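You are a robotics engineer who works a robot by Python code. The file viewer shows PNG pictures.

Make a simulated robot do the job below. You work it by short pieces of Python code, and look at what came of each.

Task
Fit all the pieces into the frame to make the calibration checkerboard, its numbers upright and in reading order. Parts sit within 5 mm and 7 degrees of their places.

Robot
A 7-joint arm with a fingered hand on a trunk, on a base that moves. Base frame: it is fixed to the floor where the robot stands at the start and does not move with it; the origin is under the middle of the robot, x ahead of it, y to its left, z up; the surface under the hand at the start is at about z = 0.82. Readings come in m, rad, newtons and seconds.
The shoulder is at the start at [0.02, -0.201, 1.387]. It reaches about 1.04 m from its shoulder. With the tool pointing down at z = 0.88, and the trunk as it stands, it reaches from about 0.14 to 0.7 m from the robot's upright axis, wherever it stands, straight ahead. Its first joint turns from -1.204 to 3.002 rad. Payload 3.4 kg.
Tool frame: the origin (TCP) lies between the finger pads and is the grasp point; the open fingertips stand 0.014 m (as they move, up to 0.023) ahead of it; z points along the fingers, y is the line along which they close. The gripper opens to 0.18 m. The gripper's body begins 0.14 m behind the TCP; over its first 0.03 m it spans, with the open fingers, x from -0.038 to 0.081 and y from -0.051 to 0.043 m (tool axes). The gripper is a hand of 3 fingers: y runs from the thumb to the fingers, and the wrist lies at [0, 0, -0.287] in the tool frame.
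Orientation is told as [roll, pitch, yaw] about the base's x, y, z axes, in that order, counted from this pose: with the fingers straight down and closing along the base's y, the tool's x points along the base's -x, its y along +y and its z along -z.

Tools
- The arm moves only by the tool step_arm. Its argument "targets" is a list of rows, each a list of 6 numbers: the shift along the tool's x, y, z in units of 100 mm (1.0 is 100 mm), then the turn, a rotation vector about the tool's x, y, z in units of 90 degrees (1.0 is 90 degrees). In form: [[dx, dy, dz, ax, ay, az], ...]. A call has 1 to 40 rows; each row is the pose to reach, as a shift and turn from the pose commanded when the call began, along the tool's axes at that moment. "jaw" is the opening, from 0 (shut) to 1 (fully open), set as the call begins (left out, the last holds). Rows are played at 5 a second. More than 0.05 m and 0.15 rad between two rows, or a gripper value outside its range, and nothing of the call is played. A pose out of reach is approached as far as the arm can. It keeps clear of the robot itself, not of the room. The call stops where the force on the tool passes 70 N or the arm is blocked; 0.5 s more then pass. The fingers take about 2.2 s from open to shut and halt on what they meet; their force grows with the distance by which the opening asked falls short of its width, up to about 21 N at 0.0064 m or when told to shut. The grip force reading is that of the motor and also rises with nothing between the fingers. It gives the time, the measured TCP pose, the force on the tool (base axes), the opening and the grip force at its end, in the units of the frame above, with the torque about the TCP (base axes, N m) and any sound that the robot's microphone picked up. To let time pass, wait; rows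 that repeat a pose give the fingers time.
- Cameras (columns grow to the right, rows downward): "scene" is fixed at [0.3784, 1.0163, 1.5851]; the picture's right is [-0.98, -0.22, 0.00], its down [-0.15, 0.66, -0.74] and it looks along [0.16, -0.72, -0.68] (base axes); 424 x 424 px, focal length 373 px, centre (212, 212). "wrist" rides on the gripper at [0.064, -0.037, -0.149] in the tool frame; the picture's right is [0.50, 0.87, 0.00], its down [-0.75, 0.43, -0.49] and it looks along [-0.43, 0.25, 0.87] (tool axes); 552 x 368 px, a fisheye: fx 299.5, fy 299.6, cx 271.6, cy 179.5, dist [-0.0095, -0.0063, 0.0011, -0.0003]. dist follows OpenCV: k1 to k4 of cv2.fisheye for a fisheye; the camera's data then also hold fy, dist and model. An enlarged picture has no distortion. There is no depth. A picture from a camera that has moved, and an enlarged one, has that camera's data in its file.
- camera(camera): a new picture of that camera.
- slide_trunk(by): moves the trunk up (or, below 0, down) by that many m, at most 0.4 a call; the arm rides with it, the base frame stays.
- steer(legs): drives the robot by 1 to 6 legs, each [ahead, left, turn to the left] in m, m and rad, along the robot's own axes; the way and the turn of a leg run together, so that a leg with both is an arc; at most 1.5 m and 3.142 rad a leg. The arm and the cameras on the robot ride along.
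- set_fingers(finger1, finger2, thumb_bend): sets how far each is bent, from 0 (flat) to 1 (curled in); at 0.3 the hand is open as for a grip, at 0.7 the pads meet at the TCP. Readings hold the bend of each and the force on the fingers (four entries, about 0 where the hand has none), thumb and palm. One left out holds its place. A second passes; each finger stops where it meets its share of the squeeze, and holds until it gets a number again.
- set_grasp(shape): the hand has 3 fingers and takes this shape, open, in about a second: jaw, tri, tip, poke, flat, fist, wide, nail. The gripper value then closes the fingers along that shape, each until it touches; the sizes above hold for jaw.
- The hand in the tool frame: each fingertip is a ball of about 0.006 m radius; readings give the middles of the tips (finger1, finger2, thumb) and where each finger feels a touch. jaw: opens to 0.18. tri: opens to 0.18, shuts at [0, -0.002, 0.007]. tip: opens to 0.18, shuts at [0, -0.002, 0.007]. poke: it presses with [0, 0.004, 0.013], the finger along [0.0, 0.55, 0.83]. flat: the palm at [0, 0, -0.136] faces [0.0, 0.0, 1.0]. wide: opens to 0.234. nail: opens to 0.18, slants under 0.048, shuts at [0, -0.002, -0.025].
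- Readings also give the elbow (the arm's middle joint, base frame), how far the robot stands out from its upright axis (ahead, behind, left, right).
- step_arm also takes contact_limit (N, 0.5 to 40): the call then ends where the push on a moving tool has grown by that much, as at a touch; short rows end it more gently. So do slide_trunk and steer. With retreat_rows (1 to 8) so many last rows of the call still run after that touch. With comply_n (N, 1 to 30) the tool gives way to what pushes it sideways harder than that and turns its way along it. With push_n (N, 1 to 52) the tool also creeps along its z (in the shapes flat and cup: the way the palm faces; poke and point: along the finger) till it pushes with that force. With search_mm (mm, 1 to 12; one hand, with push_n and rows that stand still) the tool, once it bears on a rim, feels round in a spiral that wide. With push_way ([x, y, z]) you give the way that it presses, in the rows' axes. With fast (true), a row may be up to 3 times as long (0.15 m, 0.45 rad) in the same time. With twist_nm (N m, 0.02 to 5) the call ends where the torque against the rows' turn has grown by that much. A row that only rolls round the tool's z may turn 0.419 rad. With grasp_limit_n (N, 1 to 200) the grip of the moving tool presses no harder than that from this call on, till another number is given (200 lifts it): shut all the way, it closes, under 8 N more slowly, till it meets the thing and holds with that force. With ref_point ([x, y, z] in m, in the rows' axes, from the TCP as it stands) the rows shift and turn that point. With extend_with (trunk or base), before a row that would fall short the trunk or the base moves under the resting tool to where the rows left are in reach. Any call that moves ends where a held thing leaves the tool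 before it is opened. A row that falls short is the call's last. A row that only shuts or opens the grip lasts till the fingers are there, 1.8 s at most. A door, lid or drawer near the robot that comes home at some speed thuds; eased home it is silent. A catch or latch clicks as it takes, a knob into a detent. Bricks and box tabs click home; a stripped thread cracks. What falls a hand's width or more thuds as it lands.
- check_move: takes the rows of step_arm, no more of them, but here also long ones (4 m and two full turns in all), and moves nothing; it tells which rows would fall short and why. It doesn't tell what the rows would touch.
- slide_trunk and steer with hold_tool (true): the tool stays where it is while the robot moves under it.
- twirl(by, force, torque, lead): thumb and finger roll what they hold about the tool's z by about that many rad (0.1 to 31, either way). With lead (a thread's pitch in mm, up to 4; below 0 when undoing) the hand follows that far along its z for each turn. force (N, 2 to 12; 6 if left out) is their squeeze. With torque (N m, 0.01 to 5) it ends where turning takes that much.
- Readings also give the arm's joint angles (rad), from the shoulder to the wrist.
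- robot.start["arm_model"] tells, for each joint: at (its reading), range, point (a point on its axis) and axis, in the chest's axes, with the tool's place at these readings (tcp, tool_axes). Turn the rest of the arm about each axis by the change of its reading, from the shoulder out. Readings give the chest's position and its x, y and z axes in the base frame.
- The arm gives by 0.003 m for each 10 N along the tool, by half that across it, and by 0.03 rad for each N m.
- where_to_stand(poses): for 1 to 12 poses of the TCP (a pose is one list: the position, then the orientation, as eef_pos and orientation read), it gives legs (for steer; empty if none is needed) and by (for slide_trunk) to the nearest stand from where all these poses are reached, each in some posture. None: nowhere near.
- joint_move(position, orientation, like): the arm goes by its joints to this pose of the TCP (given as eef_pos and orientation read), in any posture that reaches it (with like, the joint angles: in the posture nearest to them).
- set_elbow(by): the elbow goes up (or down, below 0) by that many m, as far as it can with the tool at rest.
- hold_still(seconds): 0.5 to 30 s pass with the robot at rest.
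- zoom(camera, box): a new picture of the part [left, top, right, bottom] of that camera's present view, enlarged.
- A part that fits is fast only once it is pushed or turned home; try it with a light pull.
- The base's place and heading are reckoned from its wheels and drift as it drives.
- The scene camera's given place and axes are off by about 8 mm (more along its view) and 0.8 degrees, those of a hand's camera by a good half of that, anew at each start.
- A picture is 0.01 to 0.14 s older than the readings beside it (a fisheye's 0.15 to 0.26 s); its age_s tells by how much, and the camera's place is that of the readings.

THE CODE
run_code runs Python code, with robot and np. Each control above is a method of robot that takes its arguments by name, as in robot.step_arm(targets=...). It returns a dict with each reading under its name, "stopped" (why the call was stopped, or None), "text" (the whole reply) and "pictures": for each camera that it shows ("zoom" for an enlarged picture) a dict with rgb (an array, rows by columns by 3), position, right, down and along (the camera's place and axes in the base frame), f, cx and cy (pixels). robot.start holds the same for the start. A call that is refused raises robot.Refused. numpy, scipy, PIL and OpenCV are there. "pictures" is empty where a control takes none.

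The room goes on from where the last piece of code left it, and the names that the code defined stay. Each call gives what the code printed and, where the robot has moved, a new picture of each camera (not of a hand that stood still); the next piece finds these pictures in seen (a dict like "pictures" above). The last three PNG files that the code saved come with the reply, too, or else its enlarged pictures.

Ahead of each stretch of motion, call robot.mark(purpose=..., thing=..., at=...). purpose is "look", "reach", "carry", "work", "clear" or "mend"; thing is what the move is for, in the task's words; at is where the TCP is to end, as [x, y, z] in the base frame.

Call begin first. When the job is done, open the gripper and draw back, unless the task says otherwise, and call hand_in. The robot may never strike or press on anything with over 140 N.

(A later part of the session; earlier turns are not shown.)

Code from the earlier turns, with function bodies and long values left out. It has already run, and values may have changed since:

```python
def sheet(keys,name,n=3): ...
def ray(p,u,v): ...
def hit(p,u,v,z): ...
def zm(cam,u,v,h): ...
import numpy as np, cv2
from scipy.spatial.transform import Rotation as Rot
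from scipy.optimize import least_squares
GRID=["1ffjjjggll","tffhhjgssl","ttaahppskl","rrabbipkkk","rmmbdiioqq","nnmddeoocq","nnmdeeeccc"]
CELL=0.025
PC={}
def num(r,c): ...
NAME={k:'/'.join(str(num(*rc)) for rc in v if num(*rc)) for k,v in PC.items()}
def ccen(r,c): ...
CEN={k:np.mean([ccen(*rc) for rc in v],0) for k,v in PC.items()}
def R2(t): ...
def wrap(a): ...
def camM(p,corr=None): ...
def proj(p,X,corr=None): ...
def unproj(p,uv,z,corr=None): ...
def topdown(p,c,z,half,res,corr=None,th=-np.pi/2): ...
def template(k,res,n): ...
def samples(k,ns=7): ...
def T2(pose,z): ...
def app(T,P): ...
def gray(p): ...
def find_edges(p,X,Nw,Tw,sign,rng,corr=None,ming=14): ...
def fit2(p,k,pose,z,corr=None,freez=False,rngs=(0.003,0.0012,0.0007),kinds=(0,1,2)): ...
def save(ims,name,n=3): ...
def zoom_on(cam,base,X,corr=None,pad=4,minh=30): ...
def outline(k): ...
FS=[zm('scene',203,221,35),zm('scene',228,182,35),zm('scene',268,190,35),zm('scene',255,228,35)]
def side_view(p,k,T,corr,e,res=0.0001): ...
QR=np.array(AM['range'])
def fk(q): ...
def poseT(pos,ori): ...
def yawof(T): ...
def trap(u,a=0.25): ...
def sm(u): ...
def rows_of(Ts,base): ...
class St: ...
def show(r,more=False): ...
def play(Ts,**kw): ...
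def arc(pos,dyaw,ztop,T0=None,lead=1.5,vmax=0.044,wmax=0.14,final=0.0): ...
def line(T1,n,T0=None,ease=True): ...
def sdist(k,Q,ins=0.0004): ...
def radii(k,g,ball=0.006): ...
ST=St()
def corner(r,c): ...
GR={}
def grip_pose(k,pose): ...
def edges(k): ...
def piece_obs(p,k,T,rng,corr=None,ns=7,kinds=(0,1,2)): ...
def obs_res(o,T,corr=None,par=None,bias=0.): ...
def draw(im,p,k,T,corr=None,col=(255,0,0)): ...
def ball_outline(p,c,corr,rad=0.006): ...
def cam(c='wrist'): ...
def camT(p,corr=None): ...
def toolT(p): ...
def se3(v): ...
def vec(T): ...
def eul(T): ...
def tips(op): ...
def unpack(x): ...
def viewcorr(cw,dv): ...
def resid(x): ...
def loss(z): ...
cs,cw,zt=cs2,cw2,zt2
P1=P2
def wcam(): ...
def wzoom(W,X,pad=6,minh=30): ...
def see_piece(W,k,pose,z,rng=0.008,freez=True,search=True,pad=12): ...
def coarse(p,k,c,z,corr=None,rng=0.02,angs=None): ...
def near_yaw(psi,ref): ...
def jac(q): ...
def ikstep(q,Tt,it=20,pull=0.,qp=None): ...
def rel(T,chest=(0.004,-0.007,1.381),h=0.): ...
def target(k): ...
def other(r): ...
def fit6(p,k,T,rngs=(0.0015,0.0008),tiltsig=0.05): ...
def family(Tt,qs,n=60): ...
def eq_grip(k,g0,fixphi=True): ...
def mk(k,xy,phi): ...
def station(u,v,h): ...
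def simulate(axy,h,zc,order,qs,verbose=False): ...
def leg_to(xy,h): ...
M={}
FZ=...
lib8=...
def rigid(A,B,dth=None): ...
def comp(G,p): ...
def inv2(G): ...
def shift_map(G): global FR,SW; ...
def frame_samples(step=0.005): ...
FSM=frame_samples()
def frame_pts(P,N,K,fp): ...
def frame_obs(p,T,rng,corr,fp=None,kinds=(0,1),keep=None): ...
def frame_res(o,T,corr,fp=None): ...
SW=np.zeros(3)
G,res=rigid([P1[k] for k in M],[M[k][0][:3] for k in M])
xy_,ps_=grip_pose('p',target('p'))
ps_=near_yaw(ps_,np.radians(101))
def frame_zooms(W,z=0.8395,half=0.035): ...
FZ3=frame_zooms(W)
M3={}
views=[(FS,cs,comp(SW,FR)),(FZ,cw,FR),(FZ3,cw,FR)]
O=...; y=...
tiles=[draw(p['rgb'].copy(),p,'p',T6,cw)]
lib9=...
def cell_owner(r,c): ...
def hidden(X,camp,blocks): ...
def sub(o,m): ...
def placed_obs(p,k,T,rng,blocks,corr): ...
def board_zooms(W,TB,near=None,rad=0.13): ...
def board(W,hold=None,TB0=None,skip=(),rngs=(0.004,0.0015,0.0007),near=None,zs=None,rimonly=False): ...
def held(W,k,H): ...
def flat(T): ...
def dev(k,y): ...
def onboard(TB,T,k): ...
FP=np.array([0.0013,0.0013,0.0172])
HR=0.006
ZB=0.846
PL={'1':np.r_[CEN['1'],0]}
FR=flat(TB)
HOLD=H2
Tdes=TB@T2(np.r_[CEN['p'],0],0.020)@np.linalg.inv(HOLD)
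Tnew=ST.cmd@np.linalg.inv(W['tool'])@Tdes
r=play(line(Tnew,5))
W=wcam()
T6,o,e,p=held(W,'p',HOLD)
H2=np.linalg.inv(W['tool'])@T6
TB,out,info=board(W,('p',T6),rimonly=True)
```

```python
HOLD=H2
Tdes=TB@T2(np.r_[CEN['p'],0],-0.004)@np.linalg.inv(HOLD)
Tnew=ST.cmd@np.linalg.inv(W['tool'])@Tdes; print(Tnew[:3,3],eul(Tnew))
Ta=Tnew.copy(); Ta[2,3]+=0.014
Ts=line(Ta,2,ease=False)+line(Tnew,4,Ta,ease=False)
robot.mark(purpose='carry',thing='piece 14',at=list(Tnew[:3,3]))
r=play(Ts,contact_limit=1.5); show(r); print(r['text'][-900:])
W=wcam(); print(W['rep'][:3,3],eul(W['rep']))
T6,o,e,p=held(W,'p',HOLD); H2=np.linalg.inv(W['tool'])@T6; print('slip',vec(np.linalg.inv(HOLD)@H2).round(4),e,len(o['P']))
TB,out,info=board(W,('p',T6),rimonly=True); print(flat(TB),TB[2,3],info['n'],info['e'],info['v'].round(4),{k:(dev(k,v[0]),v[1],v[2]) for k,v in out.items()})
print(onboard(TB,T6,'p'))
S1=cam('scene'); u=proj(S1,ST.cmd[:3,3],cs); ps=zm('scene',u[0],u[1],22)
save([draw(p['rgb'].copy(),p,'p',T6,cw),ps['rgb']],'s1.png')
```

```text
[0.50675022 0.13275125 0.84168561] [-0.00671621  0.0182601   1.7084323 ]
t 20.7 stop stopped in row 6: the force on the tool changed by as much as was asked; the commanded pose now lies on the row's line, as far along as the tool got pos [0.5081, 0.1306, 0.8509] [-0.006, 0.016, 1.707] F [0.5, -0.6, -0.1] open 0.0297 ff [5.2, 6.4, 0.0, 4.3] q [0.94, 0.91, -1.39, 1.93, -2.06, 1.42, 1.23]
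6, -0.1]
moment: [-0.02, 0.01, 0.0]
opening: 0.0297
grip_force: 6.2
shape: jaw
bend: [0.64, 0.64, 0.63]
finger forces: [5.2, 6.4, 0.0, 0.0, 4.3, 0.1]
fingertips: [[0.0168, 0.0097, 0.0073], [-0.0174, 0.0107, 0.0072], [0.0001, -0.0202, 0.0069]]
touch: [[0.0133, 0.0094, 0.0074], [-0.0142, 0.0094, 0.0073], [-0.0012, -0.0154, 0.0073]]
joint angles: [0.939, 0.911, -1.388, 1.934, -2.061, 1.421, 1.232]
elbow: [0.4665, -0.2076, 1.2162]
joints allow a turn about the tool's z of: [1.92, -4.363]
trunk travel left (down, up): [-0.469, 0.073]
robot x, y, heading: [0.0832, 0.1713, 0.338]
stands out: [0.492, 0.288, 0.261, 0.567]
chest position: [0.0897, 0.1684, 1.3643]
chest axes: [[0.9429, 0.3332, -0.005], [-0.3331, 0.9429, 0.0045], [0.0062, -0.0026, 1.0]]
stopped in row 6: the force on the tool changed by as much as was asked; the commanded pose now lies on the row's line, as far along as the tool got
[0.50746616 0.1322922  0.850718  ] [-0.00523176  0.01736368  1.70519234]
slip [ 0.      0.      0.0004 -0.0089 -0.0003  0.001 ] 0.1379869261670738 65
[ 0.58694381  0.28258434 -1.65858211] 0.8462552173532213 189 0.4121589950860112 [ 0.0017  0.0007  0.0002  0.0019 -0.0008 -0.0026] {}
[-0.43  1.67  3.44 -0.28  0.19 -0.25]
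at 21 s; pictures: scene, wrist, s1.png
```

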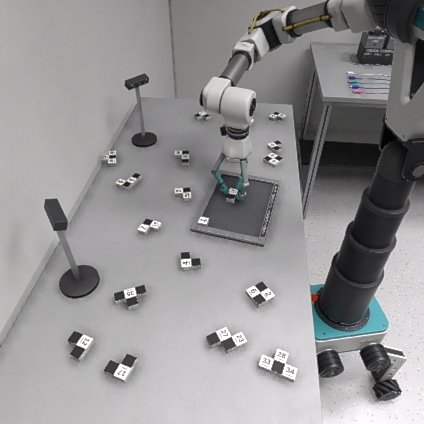

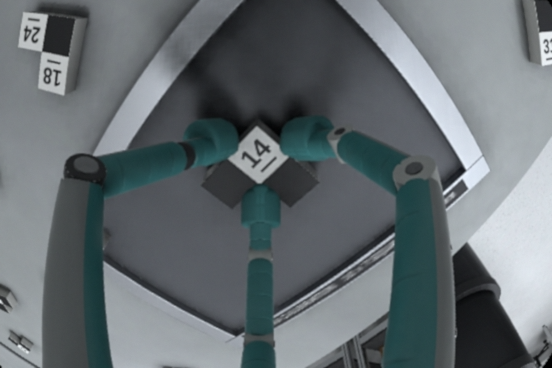

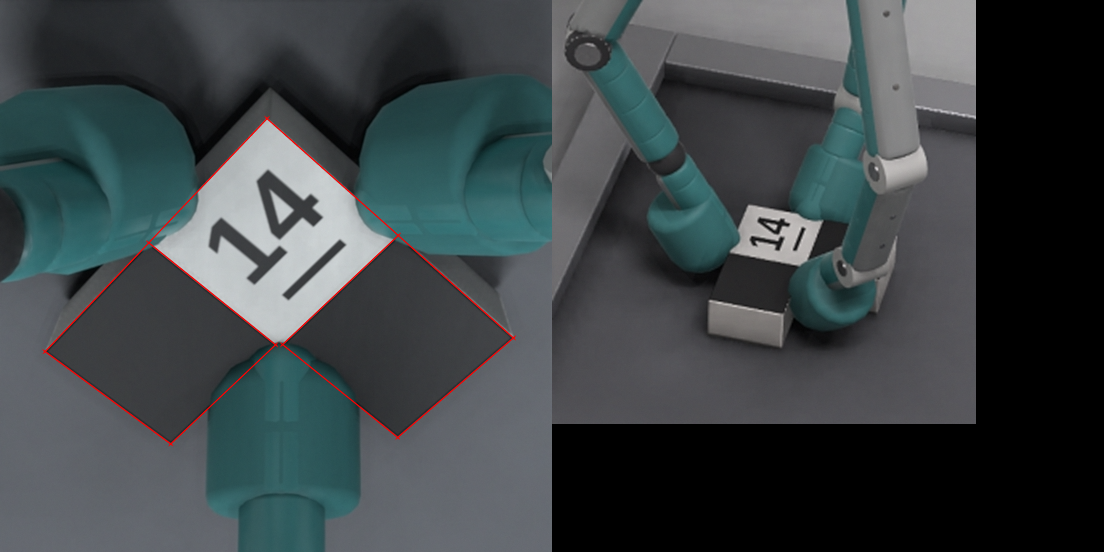

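```python
tiles=[]
def wall_view(p,T,a,t,res=0.0001,L=0.03):
    s=np.arange(0,L,res); h=np.arange(-0.004,0.021,res); S_,H_=np.meshgrid(s,h); P=app(T,np.concatenate([np.array(a)+S_[...,None]*np.array(t),-H_[...,None]],-1))
    uv=proj(p,P,cw).astype(np.float32); im=cv2.remap(p['rgb'],uv[...,0],uv[...,1],cv2.INTER_CUBIC); im=np.clip(im*2.0,0,255).astype(np.uint8)
    for hh in (0,5,10,15,20): cv2.line(im,(0,int((hh+4)*1e-3/res)),(20,int((hh+4)*1e-3/res)),(255,0,0))
    return im
TR_=TB@se3([0,0,-HR,0,0,0])
for a,t in [((-0.001,-0.12),(0,1)),((0.04,-0.176),(1,0)),((0.14,-0.176),(1,0))]:
    X=app(TR_,[[*a,0.005],[*(np.array(a)+0.03*np.array(t)),-0.02],[*a,-0.02],[*(np.array(a)+0.03*np.array(t)),0.005]]); p_=wzoom(W,X); tiles.append(wall_view(p_,TR_,a,t))
p_=wzoom(W,app(T6,outline('p')),pad=14)
c0=corner(2,7)-CEN['p']
tiles.append(wall_view(p_,T6,c0+[-0.025,-0.00036],(1,0))//2*1); tiles.append(wall_view(p_,T6,c0+[-0.00036,-0.025],(0,1))//2*1)
save(tiles,'s1.png',5)
c=app(T6,[[*(c0),0],[*c0,-0.016]]); pz=wzoom(W,c,minh=14); im=pz['rgb'].copy()
for hh in (0,12,14,16):
    u=proj(pz,app(T6,[*(c0-0.00036),-hh*1e-3]),cw); cv2.circle(im,tuple(np.round(u).astype(int).tolist()),2,(255,0,0),-1)
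save([np.clip(im*1.6,0,255).astype(np.uint8)],'s2.png')
```

```text
at 21 s; pictures: s1.png, s2.png
```

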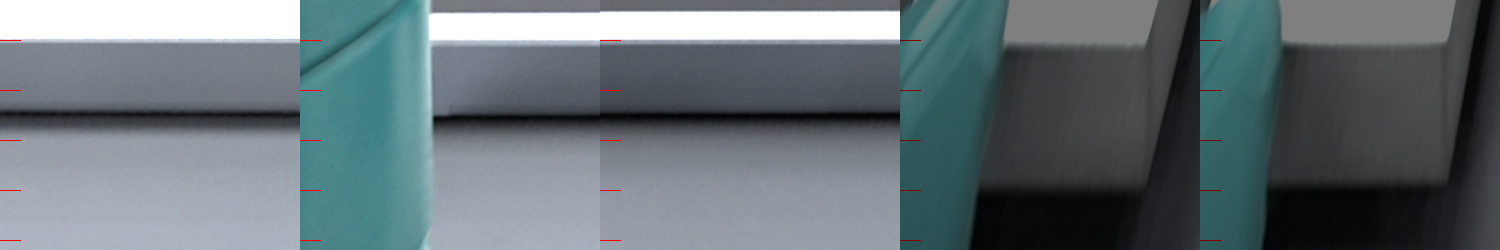

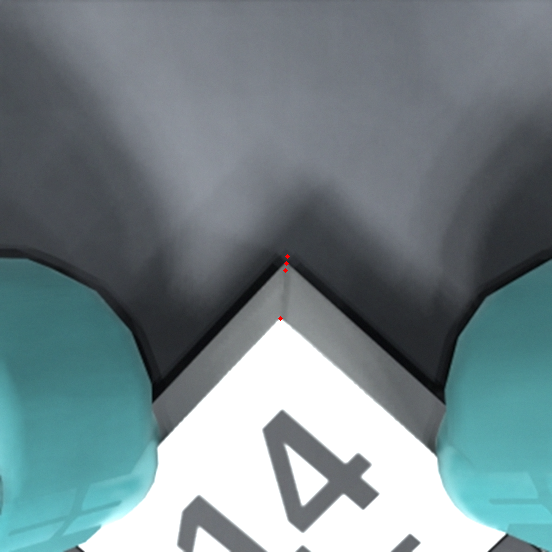

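```python
HOLD=H2; TB=TB@se3([0,0,0.002,0,0,0]); HR=0.008; ZB=0.848
def goto_rel(W,TB,k,goal,h,H):
    return ST.cmd@np.linalg.inv(W['tool'])@TB@T2(goal,h)@np.linalg.inv(H)
Tnew=goto_rel(W,TB,'p',np.r_[CEN['p'],0],0.0003,HOLD); print((Tnew[:3,3]-ST.cmd[:3,3]).round(4),(eul(Tnew)-eul(ST.cmd)).round(4))
robot.mark(purpose='carry',thing='piece 14',at=list(Tnew[:3,3]))
r=play(line(Tnew,2)); show(r)
def check(k):
    global W,T6,TB,out,info,HOLD,pz
    W=wcam(); T6,o,e,pz=held(W,k,HOLD); H2=np.linalg.inv(W['tool'])@T6; sl=vec(np.linalg.inv(HOLD)@H2); HOLD=H2
    TB,out,info=board(W,(k,T6))
    print('rep-cmd',((W['rep'][:3,3]-ST.cmd[:3,3])*1e3).round(1),(wrap(eul(W['rep'])-eul(ST.cmd))*1e3).round(1),'slip',(sl*1e3).round(1),'held',len(o['P']),round(e,2),'board',flat(TB).round(4),TB[2,3].round(4),info['n'],round(info['e'],2))
    print('ON BOARD',onboard(TB,T6,k).tolist(),{a:(dev(a,v[0]).tolist(),v[1]) for a,v in out.items()})
check('p'); save([cv2.resize(draw(pz['rgb'].copy(),pz,'p',T6,cw),None,fx=.5,fy=.5)],'s1.png')
```

```text
[-0.0017 -0.0003 -0.0011] [-0.004   0.0044  0.0043]
t 21.5 stop None pos [0.5053, 0.1328, 0.8508] [-0.007, 0.023, 1.713] F [0.8, -0.3, 2.1] open 0.0297 ff [4.9, 6.5, 0.0, 4.7] q [0.94, 0.91, -1.39, 1.94, -2.07, 1.43, 1.23]
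rep-cmd [-1.5  2.2  1. ] [3.3 1.3 1.9] slip [-0.1  0.  -0.2 -0.4  0.1  0.1] held 65 0.15 board [ 0.5851  0.2819 -1.6512] 0.8465 189 0.32
ON BOARD [-1.43, 0.65, 1.44, -0.27, 0.19, -0.2] {}
at 21 s; pictures: scene, wrist, s1.png
```

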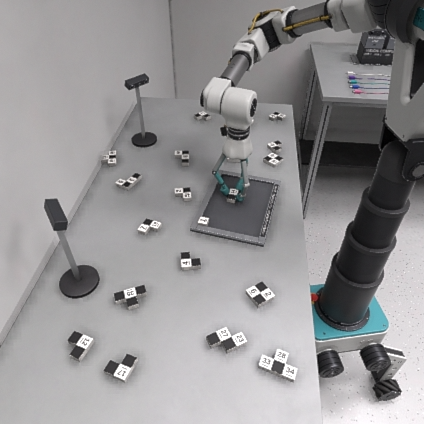

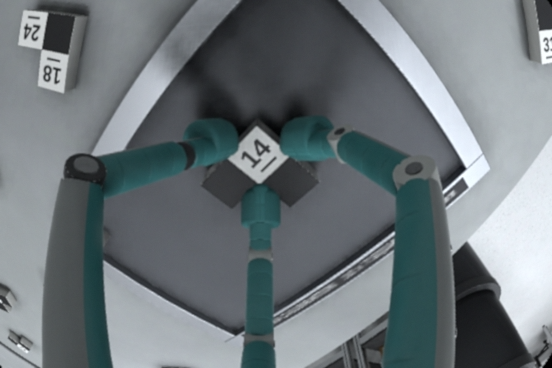

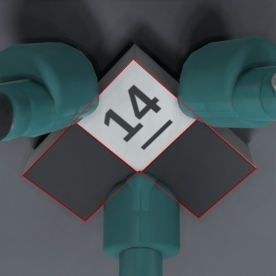

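```python
ob=onboard(TB,T6,'p'); d=-TB[:2,:2]@ob[:2]*1e-3; print(d)
Tnew=ST.cmd.copy(); Tnew[:2,3]+=d
robot.mark(purpose='carry',thing='piece 14',at=list(Tnew[:3,3]))
r=play(line(Tnew,2)); show(r); print(r['joint angles'])
check('p'); save([cv2.resize(draw(pz['rgb'].copy(),pz,'p',T6,cw),None,fx=.5,fy=.5)],'s1.png')
```

```text
[-0.0007628  -0.00137314]
t 22.1 stop None pos [0.5033, 0.1318, 0.8503] [-0.007, 0.023, 1.715] F [0.0, -0.2, 2.4] open 0.0297 ff [4.6, 6.8, 0.0, 4.7] q [0.94, 0.91, -1.39, 1.94, -2.07, 1.43, 1.23]
[0.939, 0.908, -1.391, 1.939, -2.066, 1.429, 1.234]
rep-cmd [-1.4  2.8  0.9] [3.6 4.2 4.8] slip [-0.1  0.1  0.3 -1.6  6.3 -4.7] held 65 0.15 board [ 0.5866  0.2803 -1.6569] 0.8474 188 0.32
ON BOARD [-1.17, -0.68, 1.44, -0.32, 0.16, 0.02] {}
at 22 s; pictures: scene, wrist, s1.png
```

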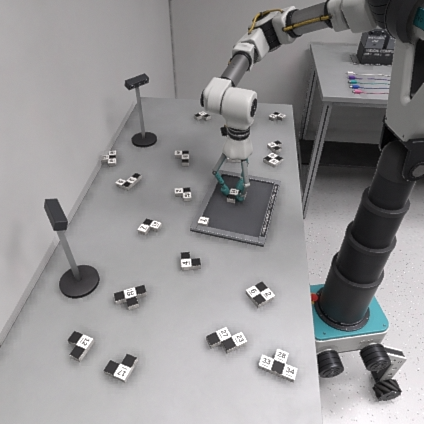

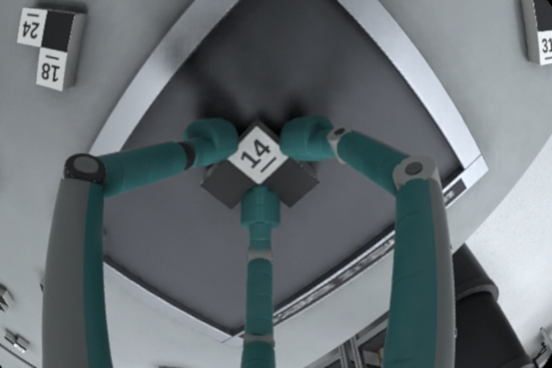

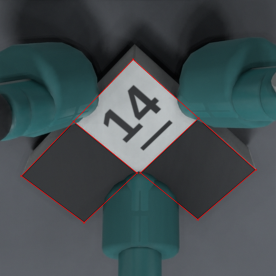

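```python
ob=onboard(TB,T6,'p'); d=-TB[:2,:2]@ob[:2]*1e-3; print(d)
Tnew=ST.cmd.copy(); Tnew[:2,3]+=d
robot.mark(purpose='carry',thing='piece 14',at=list(Tnew[:3,3]))
r=play(line(Tnew,2)); show(r); print(r['joint angles'])
check('p'); save([cv2.resize(draw(pz['rgb'].copy(),pz,'p',T6,cw),None,fx=.5,fy=.5)],'s1.png')
```

```text
[ 0.00057683 -0.00122416]
t 22.6 stop None pos [0.503, 0.1314, 0.8502] [-0.007, 0.023, 1.715] F [0.9, 0.8, 3.0] open 0.0297 ff [4.5, 6.9, 0.1, 4.7] q [0.94, 0.91, -1.39, 1.94, -2.07, 1.43, 1.23]
[0.939, 0.908, -1.391, 1.939, -2.066, 1.429, 1.234]
rep-cmd [-2.2  3.6  0.8] [3.6 4.1 5. ] slip [-0.1  0.   0.   0.4  0.6 -1.3] held 65 0.14 board [ 0.5878  0.2796 -1.657 ] 0.8474 209 0.34
ON BOARD [-0.64, -1.15, 1.36, -0.28, 0.23, -0.05] {}
at 23 s; pictures: scene, wrist, s1.png
```

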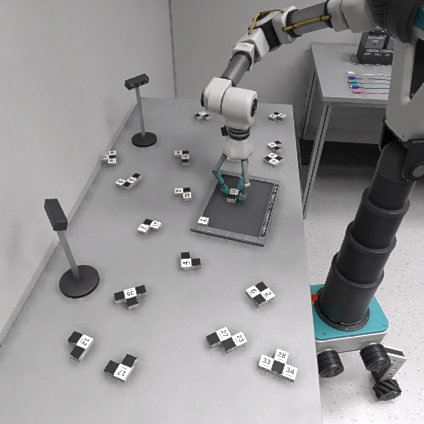

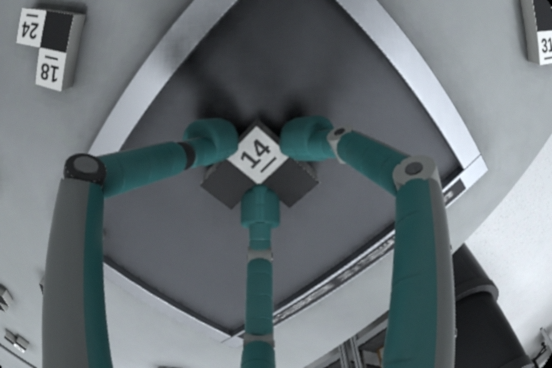

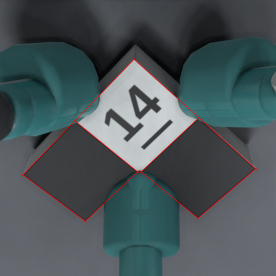

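```python
ob=onboard(TB,T6,'p'); d=-TB[:2,:2]@ob[:2]*1e-3; print(d)
Tnew=ST.cmd.copy(); Tnew[:2,3]+=d*1.15; Tnew[2,3]+=0.0003
robot.mark(purpose='carry',thing='piece 14',at=list(Tnew[:3,3]))
r=play(line(Tnew,2)); show(r); print(r['joint angles'])
check('p'); save([cv2.resize(draw(pz['rgb'].copy(),pz,'p',T6,cw),None,fx=.5,fy=.5)],'s1.png')
```

```text
[ 0.00109065 -0.00073658]
t 23.7 stop None pos [0.5059, 0.1299, 0.8494] [-0.004, 0.022, 1.716] F [-0.5, 0.1, 3.0] open 0.0298 ff [4.2, 6.6, 0.0, 3.6] q [0.94, 0.92, -1.39, 1.94, -2.06, 1.42, 1.23]
[0.939, 0.915, -1.389, 1.937, -2.063, 1.424, 1.225]
rep-cmd [-3.   0.8 -0.1] [5.6 2.7 6. ] slip [-0.4 -0.5 -0.3  0.2 -0.9 -2.1] held 65 0.15 board [ 0.5876  0.2814 -1.656 ] 0.8475 206 0.34
ON BOARD [1.33, -0.2, 1.4, -0.32, 0.17, -0.17] {}
at 24 s; pictures: scene, wrist, s1.png
```

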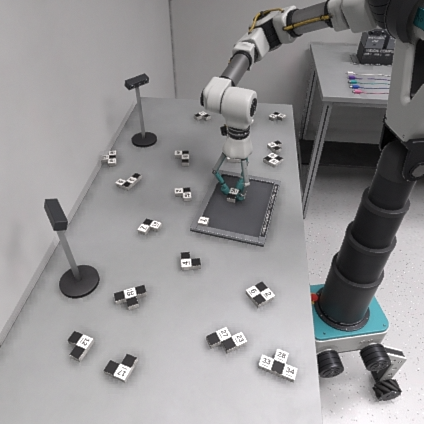

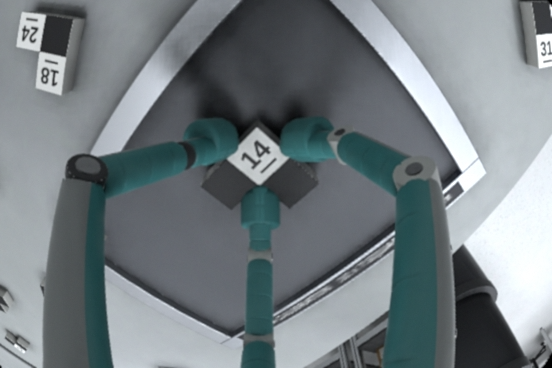

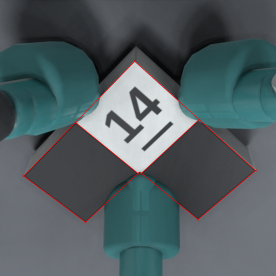

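```python
HR=0.0094; 
ob=onboard(TB,T6,'p'); d=-TB[:2,:2]@ob[:2]*1e-3
Ta=ST.cmd.copy(); Ta[2,3]+=0.024; Ta[:2,3]+=d*0.5; Tb=Ta.copy(); Tb[2,3]-=0.012
robot.mark(purpose='mend',thing='piece 14',at=list(ST.cmd[:3,3]))
r=play(line(Ta,2)+line(Tb,3,Ta)); show(r); print(r['joint angles'])
check('p')
ob=onboard(TB,T6,'p'); Tc=ST.cmd.copy(); Tc[:3,3]+=-TB[:3,:3]@(ob[:3]*1e-3-[0,0,0.0005]); print((Tc[:3,3]-ST.cmd[:3,3])*1e3)
r=play(line(Tc,3)); show(r); print(r['joint angles'])
check('p'); save([cv2.resize(draw(pz['rgb'].copy(),pz,'p',T6,cw),None,fx=.5,fy=.5)],'s1.png')
```

```text
t 25.2 stop None pos [0.5054, 0.13, 0.8615] [-0.004, 0.024, 1.716] F [0.1, -0.6, 0.9] open 0.0293 ff [4.0, 5.5, 0.0, 3.4] q [0.95, 0.92, -1.38, 1.96, -2.05, 1.45, 1.23]
[0.949, 0.92, -1.377, 1.955, -2.051, 1.449, 1.23]
rep-cmd [-2.9  1.3 -0.3] [5.  3.1 3.4] slip [  0.3  -0.1  -0.4  22.  -35.6  12.2] held 64 0.17 board [ 0.587   0.2821 -1.6577] 0.8485 213 0.36
ON BOARD [1.76, 0.75, 12.29, 0.92, -1.98, 0.47] {}
[ -0.56439906   1.83240509 -11.78931488]
t 26.1 stop None pos [0.5065, 0.131, 0.8502] [-0.004, 0.024, 1.716] F [0.4, -0.5, 0.9] open 0.0293 ff [4.0, 5.9, 0.1, 3.5] q [0.94, 0.91, -1.38, 1.94, -2.07, 1.43, 1.23]
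[0.935, 0.908, -1.384, 1.936, -2.066, 1.433, 1.227]
rep-cmd [-1.4  1.9  0.8] [4.  3.9 3.5] slip [-0.1  0.  -0.1 -0.1  0.3 -0. ] held 65 0.13 board [ 0.5869  0.2823 -1.6579] 0.8473 193 0.31
ON BOARD [0.16, 0.14, 1.41, 0.93, -1.94, 0.49] {}
at 26 s; pictures: scene, wrist, s1.png
```

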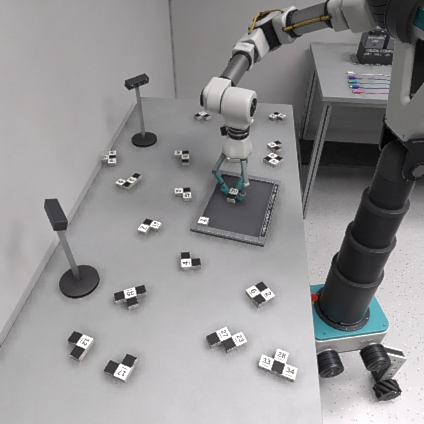

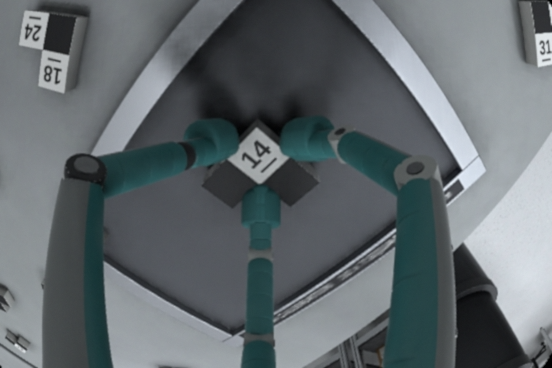

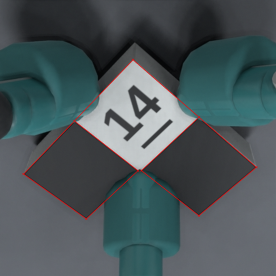

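```python
Tup=ST.cmd.copy(); Tup[2,3]+=0.03; Tup[:3,:3]=poseT([0,0,0],[0,0,yawof(ST.cmd)])[:3,:3]
robot.mark(purpose='clear',thing='piece 14',at=list(Tup[:3,3]))
r=play([ST.cmd.copy()]*2+line(Tup,3),jaw=0.26); show(r)
PL['p']=np.r_[CEN['p'],0]
def survey(new=None,pic=True):
    global W,TB,out,info,FR,ZB
    W=wcam(); TB,out,info=board(W,None,skip=(new,) if new else ())
    print('board',flat(TB).round(4),TB[2,3].round(4),info['n'],round(info['e'],2),{a:(dev(a,v[0]).tolist(),v[1],round(v[2],2)) for a,v in out.items()})
    if new in out:
        T6,o,e=fit6(out[new][3],new,TB@T2(out[new][0],0)); print('6D',new,onboard(TB,T6,new).tolist(),len(o['P']),round(e,2))
ZB=0.8478; FR=flat(TB)
survey('p'); pz=out['p'][3]; save([draw(pz['rgb'].copy(),pz,'p',TB@T2(out['p'][0],0),cw)],'s1.png')
```

```text
t 28.6 stop None pos [0.5047, 0.1312, 0.8794] [-0.003, 0.004, 1.714] F [-0.6, 0.2, -0.7] open 0.0464 ff [0.0, 0.0, 0.0, 0.1] q [0.96, 0.94, -1.35, 1.99, -2.02, 1.46, 1.23]
board [ 0.5882  0.2826 -1.6592] 0.8499 240 0.52 {'1': ([0.57, 0.16, -0.0], 9, 0.3), 'p': ([-0.08, -0.47, 0.71], 44, 0.35)}
6D p [0.01, -0.39, 0.28, -0.13, 0.2, 0.7] 88 0.16
at 29 s; pictures: scene, wrist, s1.png
```

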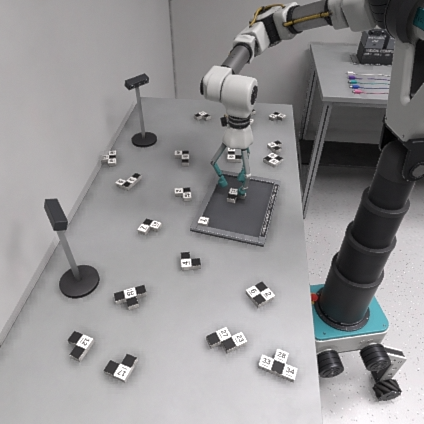

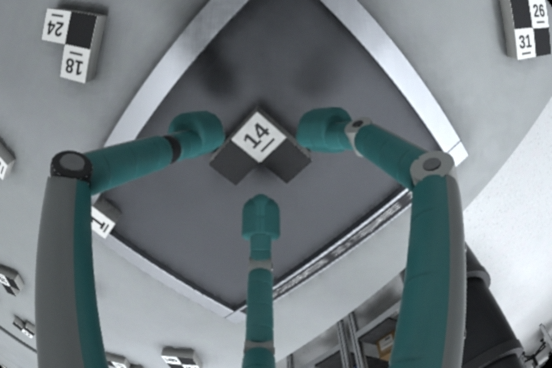

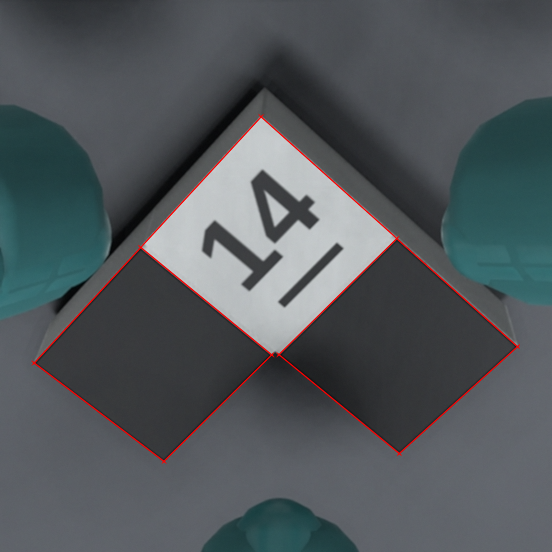

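```python
lib10=r'''
from scipy.optimize import minimize
GAP=0.00072; RIMGAP=0.00126
def gaps_table():
    G=[]
    for r in range(-1,7):
        for c in range(-1,10):
            for dr,dc in((0,1),(1,0)):
                if (dr==0 and r<0) or (dc==0 and c<0): continue
                A,B=cell_owner(r,c),cell_owner(r+dr,c+dc)
                if A==B: continue
                n=np.array([dc,-dr],float); m=ccen(r,c)+n*CELL/2; t=np.array([-n[1],n[0]])
                for s in(-1,1): G.append((A,B,n,m+t*s*0.012))
    return G
GT=gaps_table()
def disp(k,pose,q): return pose[:2]+R2(pose[2])@(q-CEN[k])-q
def gap_list(poses):
    return [(A,B,(RIMGAP if A is None or B is None else GAP)+n@((disp(B,poses[B],q) if B else 0*n)-(disp(A,poses[A],q) if A else 0*n))) for A,B,n,q in GT if (A is None or A in poses) and (B is None or B in poses)]
def goal_for(k,wcur=0.5):
    free=[a for a in PC if a not in PL]; ix={a:i for i,a in enumerate(free)}; Am=[];b=[];w=[];key=[]
    for A,B,n,q in GT:
        if A not in ix and B not in ix: continue
        row=np.zeros(3*len(free)); g=RIMGAP if A is None or B is None else GAP
        for a,sg in((A,-1),(B,1)):
            if a is None: continue
            if a in ix: d=q-CEN[a]; row[3*ix[a]:3*ix[a]+3]=sg*np.array([n[0],n[1],(-d[1]*n[0]+d[0]*n[1])/0.025])
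            else: g+=sg*n@disp(a,PL[a],q)
        Am.append(row); b.append(g*1e3); oth=B if A==k else A; w.append(wcur if k in(A,B) and oth not in ix else 1.); key.append((A,B,abs(n[0])))
    Am=np.array(Am);b=np.array(b); w=np.array(w)/np.array([key.count(a) for a in key])
    def f(x):
        g=Am@x+b; e=w*np.exp(-g/0.35); return e.sum()+0.002*x@x+0.02*x[2::3]@x[2::3],-Am.T@e/0.35+0.004*x+0.04*x*(np.arange(len(x))%3==2)
    x=minimize(f,np.zeros(Am.shape[1]),jac=True,method='L-BFGS-B').x; g=Am@x+b; u=x[3*ix[k]:3*ix[k]+3]
    return np.r_[CEN[k]+u[:2]*1e-3,u[2]*1e-3/0.025],g.min()
def chest():
    c=np.array(ST.r['chest position']); c[2]-=0.006; return c,float(np.arctan2(ST.r['chest axes'][0][1],ST.r['chest axes'][0][0]))
def track(q,Ts):
    c,h=chest(); mg=[]
    for T in Ts[::2]+Ts[-1:]: q,e=ikstep(q,rel(T,c,h),8); mg.append(np.minimum(q-QR[:,0],QR[:,1]-q)-(e>1e-3)*9)
    return q,np.min(mg,0)
def tip_clear(k,g,r):
    xy=P1[k][:2]+R2(P1[k][2])@g[:2]; d=9
    for j in range(3):
        a=P1[k][2]+g[2]+j*2*np.pi/3
        for rr in(r,r+0.008):
            q=xy+rr*np.array([np.cos(a),np.sin(a)])
            for o in P1:
                if o!=k and o not in PL: d=min(d,float(sdist(o,R2(-P1[o][2])@(q-P1[o][:2])))-0.006)
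    return d
def jaw_for(r): return float((r-0.006)*2/0.183)
def plan_pick(k):
    xa,pa=grip_pose(k,P1[k]); xb,pb=grip_pose(k,target(k)); y=yawof(ST.cmd); d0=wrap(pb-pa); opts=[]
    for n in(0,-1,1,-2,2):
        dy=near_yaw(pa,y)-y+n*2*np.pi/3
        A=arc([*xa,ZT+0.025],dy,ZT+0.055); q,m1=track(np.array(ST.r['joint angles']),A)
        for d in([d0] if abs(d0)<2.7 else [d0,d0-np.sign(d0)*2*np.pi]):
            q2,m2=track(q,arc([*xb,ZB+0.03],d,ZB+0.05,A[-1])); m=np.minimum(m1,m2)
            opts.append((abs(dy)+abs(d)+(m[6]<0.2)*10,dy,d,m))
    opts.sort(key=lambda a:a[0]); return xa,opts[0][1],opts[0][2],opts[0][3]
def ok_rows(Ts):
    t=robot.check_move(targets=rows_of(Ts,ST.cmd))['text']
    if 'every row is in reach' not in t: raise RuntimeError(t)
def reach(k,extra=0.010,ztop=None):
    xa,dy,d,m=plan_pick(k); ST.turn=d; ST.k=k; ST.rpre=radii(k,GR[k]).max()+extra
    print('reach',NAME[k],'turn',round(np.degrees(dy)),'then',round(np.degrees(d)),'margins',m.round(2).tolist(),'tip clear',round(tip_clear(k,GR[k],ST.rpre),4))
    Ts=arc([*xa,ZT+0.028],dy,max(ST.cmd[2,3],ZT+0.05) if ztop is None else ztop); ok_rows(Ts)
    robot.mark(purpose='reach',thing='piece '+NAME[k],at=[*map(float,xa),float(ZT+0.003)])
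    r=play(Ts,jaw=jaw_for(ST.rpre)); show(r); return look_piece(k)
def look_piece(k):
    global W,XP,pz
    W=wcam(); XP,o,e,pz=see_piece(W,k,P1[k],ZT,rng=0.010)
    print('seen',((XP[:2]-P1[k][:2])*1e3).round(1),np.degrees(wrap(XP[2]-P1[k][2])).round(2),'z',XP[3].round(4),len(o['P']),round(e,2))
    return len(o['P'])>30 and e<0.8
def grasp(k,up=0.0015,force=6,dxy=(0,0)):
    global HOLD,W,T6,pz
    xy,psi=grip_pose(k,XP); xy=xy+R2(XP[2])@np.array(dxy); psi=near_yaw(psi,yawof(W['tool']))-yawof(W['tool'])+yawof(ST.cmd)
    T1=poseT([*xy,XP[3]+up],[0,0,psi]); Ts=line(T1,4)
    for i,T in enumerate(Ts): T[:2,3]=ST.cmd[:2,3]+(xy-ST.cmd[:2,3])*sm((i+1)/2.5)
    ok_rows(Ts); robot.mark(purpose='reach',thing='piece '+NAME[k],at=[*map(float,T1[:3,3])])
    r=play(Ts)
    if r['stopped'] or abs(r['ft_force'][2])>3 or max(r['finger forces'])>1: show(r); return False
    r=play([ST.cmd.copy()],jaw=0.0,grasp_limit_n=force); show(r)
    W=wcam(); x,o,e,pz=see_piece(W,k,XP,XP[3],rng=0.006); T6,o,e=fit6(pz,k,T2(x,x[3])); HOLD=np.linalg.inv(W['tool'])@T6
    g=np.linalg.inv(HOLD)[:3,3]; print('grip off',((g[:2]-GR[k][:2])*1e3).round(1),'top below TCP',round(g[2]*1e3,1),'tilt',np.degrees(np.arccos(T6[2,2])).round(1),len(o['P']),round(e,2))
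    ff=r['finger forces']; return min(ff[0],ff[1],ff[4])>1.0 and e<0.8 and 0<g[2]<0.0045
def carry(k,h=0.033,ztop=None):
    global GOAL
    GOAL,mg=goal_for(k); print('goal',dev(k,GOAL),'least gap',round(mg,2))
    Td=T2(FR,ZB)@T2(GOAL,h)@np.linalg.inv(HOLD); dy=yawof(Td)-yawof(ST.cmd); dy=ST.turn+wrap(dy-ST.turn)
    Ts=arc(Td[:3,3],dy,Td[2,3]+0.02 if ztop is None else ztop); ok_rows(Ts)
    robot.mark(purpose='carry',thing='piece '+NAME[k],at=[*map(float,Td[:3,3]-[0,0,h])])
    r=play(Ts); show(r); return check(k)
def check(k):
    global W,T6,TB,out,info,HOLD,pz,OB
    W=wcam(); T6,o,e,pz=held(W,k,HOLD); H2=np.linalg.inv(W['tool'])@T6; sl=vec(np.linalg.inv(HOLD)@H2); HOLD=H2
    TB,out,info=board(W,(k,T6)); OB=onboard(TB,T6,k); VIEWS.append((W,info['zs'],TB,(k,T6),dict(PL)))
    print('slip',(sl*1e3).round(1).tolist(),'held',len(o['P']),round(e,2),'board',flat(TB).round(4),TB[2,3].round(4),info['n'],round(info['e'],2),'ON BOARD',OB.tolist(),'moved',moved())
    return e<0.8 and info['e']<0.9 and info['n']>60
def moved(th=0.45):
    return {a:dev(a,v[0]).tolist() for a,v in out.items() if v[1]>=5 and (np.abs(v[0]-PL[a])*[1e3,1e3,30]).max()>th}
def floor_for(k,H,goal,ropen):
    """lowest height of the piece's top over the board plane at which no fingertip meets a placed piece or the rim"""
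    Tt=T2(goal,0)@np.linalg.inv(H); best=0.
    for rr in np.linspace(radii(k,GR[k]).min()-0.003,ropen,5):
        for q in app(Tt,tips(2*(rr-0.006))):
            ds=[(float(sdist(a,R2(-PL[a][2])@(q[:2]-PL[a][:2]))),0.) for a in PL]
            ds.append((min(q[0],0.25-q[0],-q[1],q[1]+0.175)+0.001,-HR))
            for d,top in ds:
                d=max(d-0.001,0)
                if d<0.0062: best=max(best,top+np.sqrt(0.0062**2-d*d)-q[2]+0.0005)
    return best
def level(T6,TB,goal,h,tilt_min=0.012):
    """move of the tool (base axes) that brings the held piece to goal, h over the board plane"""
    Tg=TB@T2(goal,h); D=np.linalg.inv(TB)@T6; e=Rot.from_matrix(D[:3,:3]).as_euler('xyz')
    if np.hypot(e[0],e[1])<tilt_min: Tg=Tg@se3([0,0,0,e[0],e[1],0])
    return Tg@np.linalg.inv(T6)
def lower(k,h=None,limit=2.0,hentry=0.0195):
    """one steady descent; the correction is done before the piece's foot comes to its neighbours' tops"""
    ST.ropen=radii(k,GR[k]).max()+0.005
    Hl=np.linalg.inv(level(T6,TB,GOAL,0)@W['tool'])@TB@T2(GOAL,0)
    hf=max(floor_for(k,Hl,GOAL,ST.ropen),0.0006) if h is None else h; ST.hf=hf
    def cmd(hh):
        Tw=level(T6,TB,GOAL,hh)@W['tool']; T=np.eye(4); T[:3,:3]=Tw[:3,:3]@W['tool'][:3,:3].T@ST.cmd[:3,:3]; T[:3,3]=Tw[:3,3]; return T
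    h0=OB[2]*1e-3
    if h0>hentry+0.004 and hf<hentry-0.002:
        Te=cmd(hentry); Ts=line(Te,3,ease=False)+line(cmd(hf),max(2,int(np.ceil((hentry-hf)/0.005))),Te,ease=False)
    else: Ts=line(cmd(hf),max(2,int(np.ceil((h0-hf)/0.005))),ease=False)
    ok_rows(Ts); robot.mark(purpose='carry',thing='piece '+NAME[k],at=[*map(float,Ts[-1][:3,3])])
    r=play(Ts,contact_limit=limit); print('lower to',round(hf*1e3,1),end=' '); show(r); good=check(k)
    err=OB[[0,1,5]]-dev(k,GOAL); print('ERR',err.round(2))
    return good and not r['stopped'] and np.abs(err[:2]).max()<0.8 and abs(err[2])<1.2
def release(k,lift=0.028):
    Tup=ST.cmd.copy(); Tup[2,3]+=lift-(ST.hf*0.5); Tup[:3,:3]=poseT([0,0,0],[0,0,yawof(ST.cmd)])[:3,:3]
    robot.mark(purpose='clear',thing='piece '+NAME[k],at=[*map(float,Tup[:3,3])])
    r=play([ST.cmd.copy()]*2+line(Tup,3),jaw=jaw_for(ST.ropen)); show(r)
    PL[k]=flat(np.linalg.inv(TB)@T6); return survey(k)
def survey(new=None,update=True):
    global W,TB,out,info,FR,ZB,pz
    W=wcam(); TB,out,info=board(W,None,skip=(new,) if new else ()); good=True
    print('board',flat(TB).round(4),TB[2,3].round(4),info['n'],round(info['e'],2),'moved',moved())
    if new:
        pz=[p for a,p in info['zs'] if a==new][0]; y=out[new][0] if new in out else PL[new]
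        Tn,o,e=fit6(pz,new,TB@T2(y,0),tiltsig=0.02); ob=onboard(TB,Tn,new); print('RESTS',new,dev(new,y).tolist(),'6D',ob.tolist(),len(o['P']),round(e,2))
        good=new in out and abs(ob[2])<1.2 and np.hypot(ob[3],ob[4])<1.5
        if good: PL[new]=y
    if update:
        for a,v in out.items():
            if a not in(new,'1') and v[1]>=7 and v[2]<0.9 and np.linalg.norm(app(TB,np.r_[PL[a][:2],0])-W['position'])<0.23:
                PL[a]=PL[a]+(v[0]-PL[a])*(0.8 if (np.abs(v[0]-PL[a])*[1e3,1e3,30]).max()>0.4 else 0.3)
    VIEWS.append((W,info['zs'],TB,None,dict(PL))); return good
def pic(scale=0.6):
    save([cv2.resize(pz['rgb'],None,fx=scale,fy=scale,interpolation=cv2.INTER_AREA)],'s1.png')
'''
open('lib10.py','w').write(lib10); exec(lib10)
HR=0.0096; PL['p']=out['p'][0].copy(); VIEWS=[(W,info['zs'],TB,None,dict(PL))]
ZT=0.8405; ZB=0.8485; FR=np.array([0.5875,0.2825,-1.658])
Gm,res=rigid([P1[k] for k in 'inhf'],[M3[k][0][:3] for k in 'inhf']); 
for k in P1: P1[k]=comp(Gm,P1[k])
SW=comp(SW,inv2(Gm))
for a in range(4):
    g=np.r_[R2(a*np.pi/2)@[0,0.002],-np.pi/2+a*np.pi/2]; print(a,round(tip_clear('n',g,0.044),4),np.degrees(near_yaw(P1['n'][2]+g[2]+np.pi/2,yawof(ST.cmd))-yawof(ST.cmd)).round())
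print(goal_for('n'),dev('n',goal_for('n')[0]))
```

```text
0 -0.0036 19.0
1 0.0158 -11.0
2 0.042 -41.0
3 0.017 49.0
(array([ 0.02440878, -0.15065003, -0.00035054]), np.float64(0.4684654937442933)) [-0.59 -0.65 -0.02]
at 29 s; pictures: none, as the robot has not moved
```

```python
GR['n']=np.r_[-0.002,0,0.]
if reach('n',extra=0.008): print(grasp('n',up=0.001))
pic(1.0)
```

```text
reach 26/31 turn -11 then 28 margins [1.89, 0.93, 1.12, 0.19, 0.77, 0.38, 1.69] tip clear 0.016
t 31.4 stop None pos [0.4053, -0.0853, 0.8694] [-0.001, -0.001, 1.528] F [-0.1, 0.9, 0.0] open 0.0732 ff [0.0, 0.0, 0.0, 0.0] q [0.71, 1.6, -1.41, 2.28, -2.06, 1.05, 1.2]
seen [-0.1 -1.9] 0.06 z 0.8382 84 0.26
t 34.3 stop None pos [0.405, -0.0877, 0.84] [0.001, 0.0, 1.521] F [-0.2, -0.2, -0.6] open 0.0523 ff [4.5, 5.3, 0.0, 5.1] q [0.68, 1.55, -1.44, 2.22, -2.12, 1.0, 1.23]
grip off [-0.4 -0.4] top below TCP -1.1 tilt 0.1 93 0.23
False
at 34 s; pictures: scene, wrist, s1.png
```

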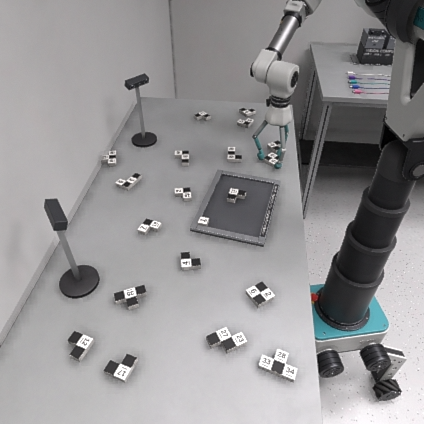

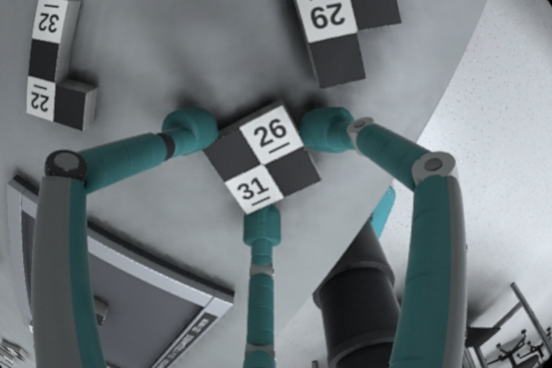

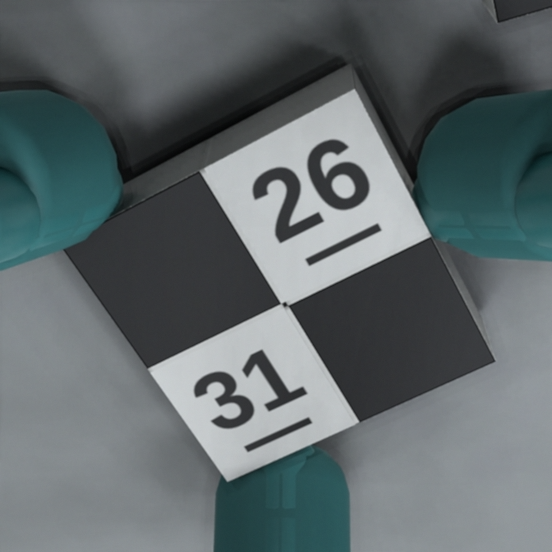

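```python
print(T6[2,3],ST.cmd[2,3],eul(W['tool']),W['rep'][2,3],ST.r['fingertips'])
for k in 'mo':
    x,o,e,p=see_piece(W,k,P1[k],ZT); T,o,e2=fit6(p,k,T2(x,x[3]),tiltsig=0.003); print(k,x.round(4),e,T[2,3].round(4),e2,len(o['P']))
x,o,e=fit2(pz,'n',flat(T6),T6[2,3],cw,freez=True,rngs=(0.001,)); print(x,e)
print(carry('n')); pic()
```

```text
0.8403110612131108 0.8392325383788144 [ 1.13260372e-03 -1.15265745e-04  1.51962978e+00] 0.8387493914202658 [[0.0255, 0.0145, 0.0072], [-0.0286, 0.0177, 0.0072], [-0.0008, -0.0338, 0.0069]]
m [ 0.5455 -0.0894  0.1263  0.8402] 0.341377660075714 0.8401 0.2057527073023267 117
o [ 0.4032 -0.1768  0.761   0.8402] 0.27756711532502676 0.8403 0.08121310073154038 79
[ 0.40464262 -0.09103275 -2.17207365  0.8403762 ] 0.19488018717654162
goal [-0.59 -0.65 -0.02] least gap 0.47
t 37.7 stop None pos [0.4324, 0.2767, 0.8801] [-0.003, -0.002, 2.03] F [-0.1, 0.6, -0.7] open 0.0521 ff [4.0, 5.7, 0.1, 5.3] q [1.0, 0.54, -1.42, 1.92, -2.09, 1.59, 1.21]
slip [-0.9, -0.2, 0.1, 2.6, -4.8, -7.5] held 90 0.2 board [ 0.5894  0.2827 -1.6552] 0.8463 110 0.74 ON BOARD [-1.16, -2.8, 35.03, 0.15, 0.56, -0.81] moved {}
True
at 38 s; pictures: scene, wrist, s1.png
```

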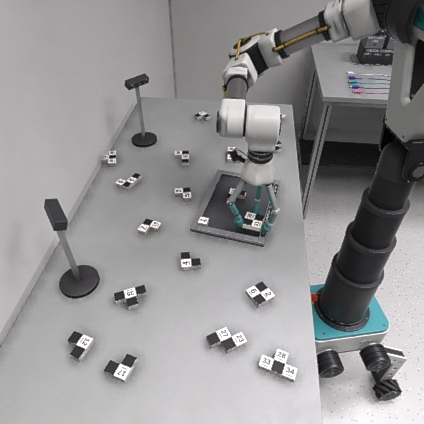

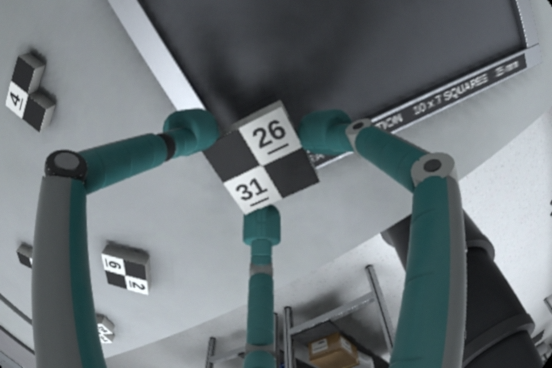

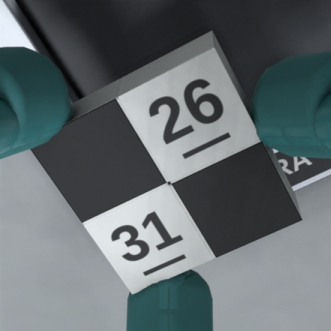

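```python
print(W['age_s'],pz.get('age_s'))
check('n'); print(W['age_s'])
r=other(robot.hold_still(seconds=0.5)); show(r)
check('n'); print(W['age_s'])
tiles=[]
for (a,p_),o_ in zip([z for z in info['zs'] if z[0] is None],info['FO']):
    im=p_['rgb'].copy()
    for u in o_['uv']: cv2.circle(im,tuple(np.round(u).astype(int).tolist()),3,(255,0,0),-1)
    tiles.append(cv2.resize(im,None,fx=.5,fy=.5,interpolation=cv2.INTER_AREA))
    if len(o_['P']):
        rr=frame_res(o_,TB@se3([0,0,-HR,0,0,0]),cw)/o_['sc']*1e3
        print([(int(sd),int(kd),int(((o_['SD']==sd)&(o_['K']==kd)).sum()),float(np.median(rr[(o_['SD']==sd)&(o_['K']==kd)]).round(2))) for sd in range(4) for kd in(0,1) if ((o_['SD']==sd)&(o_['K']==kd)).any()])
save(tiles,'s1.png',4)
```

```text
0.217 0.217
slip [0.1, 0.0, 0.2, -0.1, -0.0, 0.1] held 91 0.2 board [ 0.5894  0.2827 -1.6552] 0.8463 110 0.73 ON BOARD [-1.09, -2.77, 35.2, 0.14, 0.56, -0.81] moved {}
0.217
t 38.2 stop None pos [0.4326, 0.2766, 0.8798] [0.0, 0.0, 2.03] F [-0.5, -0.5, -1.2] open 0.0521 ff [4.6, 5.4, 0.0, 5.1] q [1.0, 0.54, -1.42, 1.91, -2.09, 1.59, 1.22]
slip [-0.4, -0.3, -0.1, 6.0, -4.0, -13.6] held 91 0.2 board [ 0.5866  0.2837 -1.6589] 0.8458 108 0.27 ON BOARD [-0.55, -0.05, 35.82, 0.42, -0.34, -1.36] moved {}
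0.225
[(1, 0, 8, 0.02), (2, 0, 15, 0.05), (2, 1, 15, -0.15)]
[(2, 0, 16, 0.05), (2, 1, 12, -0.04)]
[(2, 1, 5, 0.0)]
[(3, 0, 5, 0.07), (3, 1, 1, 0.04)]
[(3, 0, 13, 0.01), (3, 1, 16, -0.03)]
at 38 s; pictures: scene, wrist, s1.png
```

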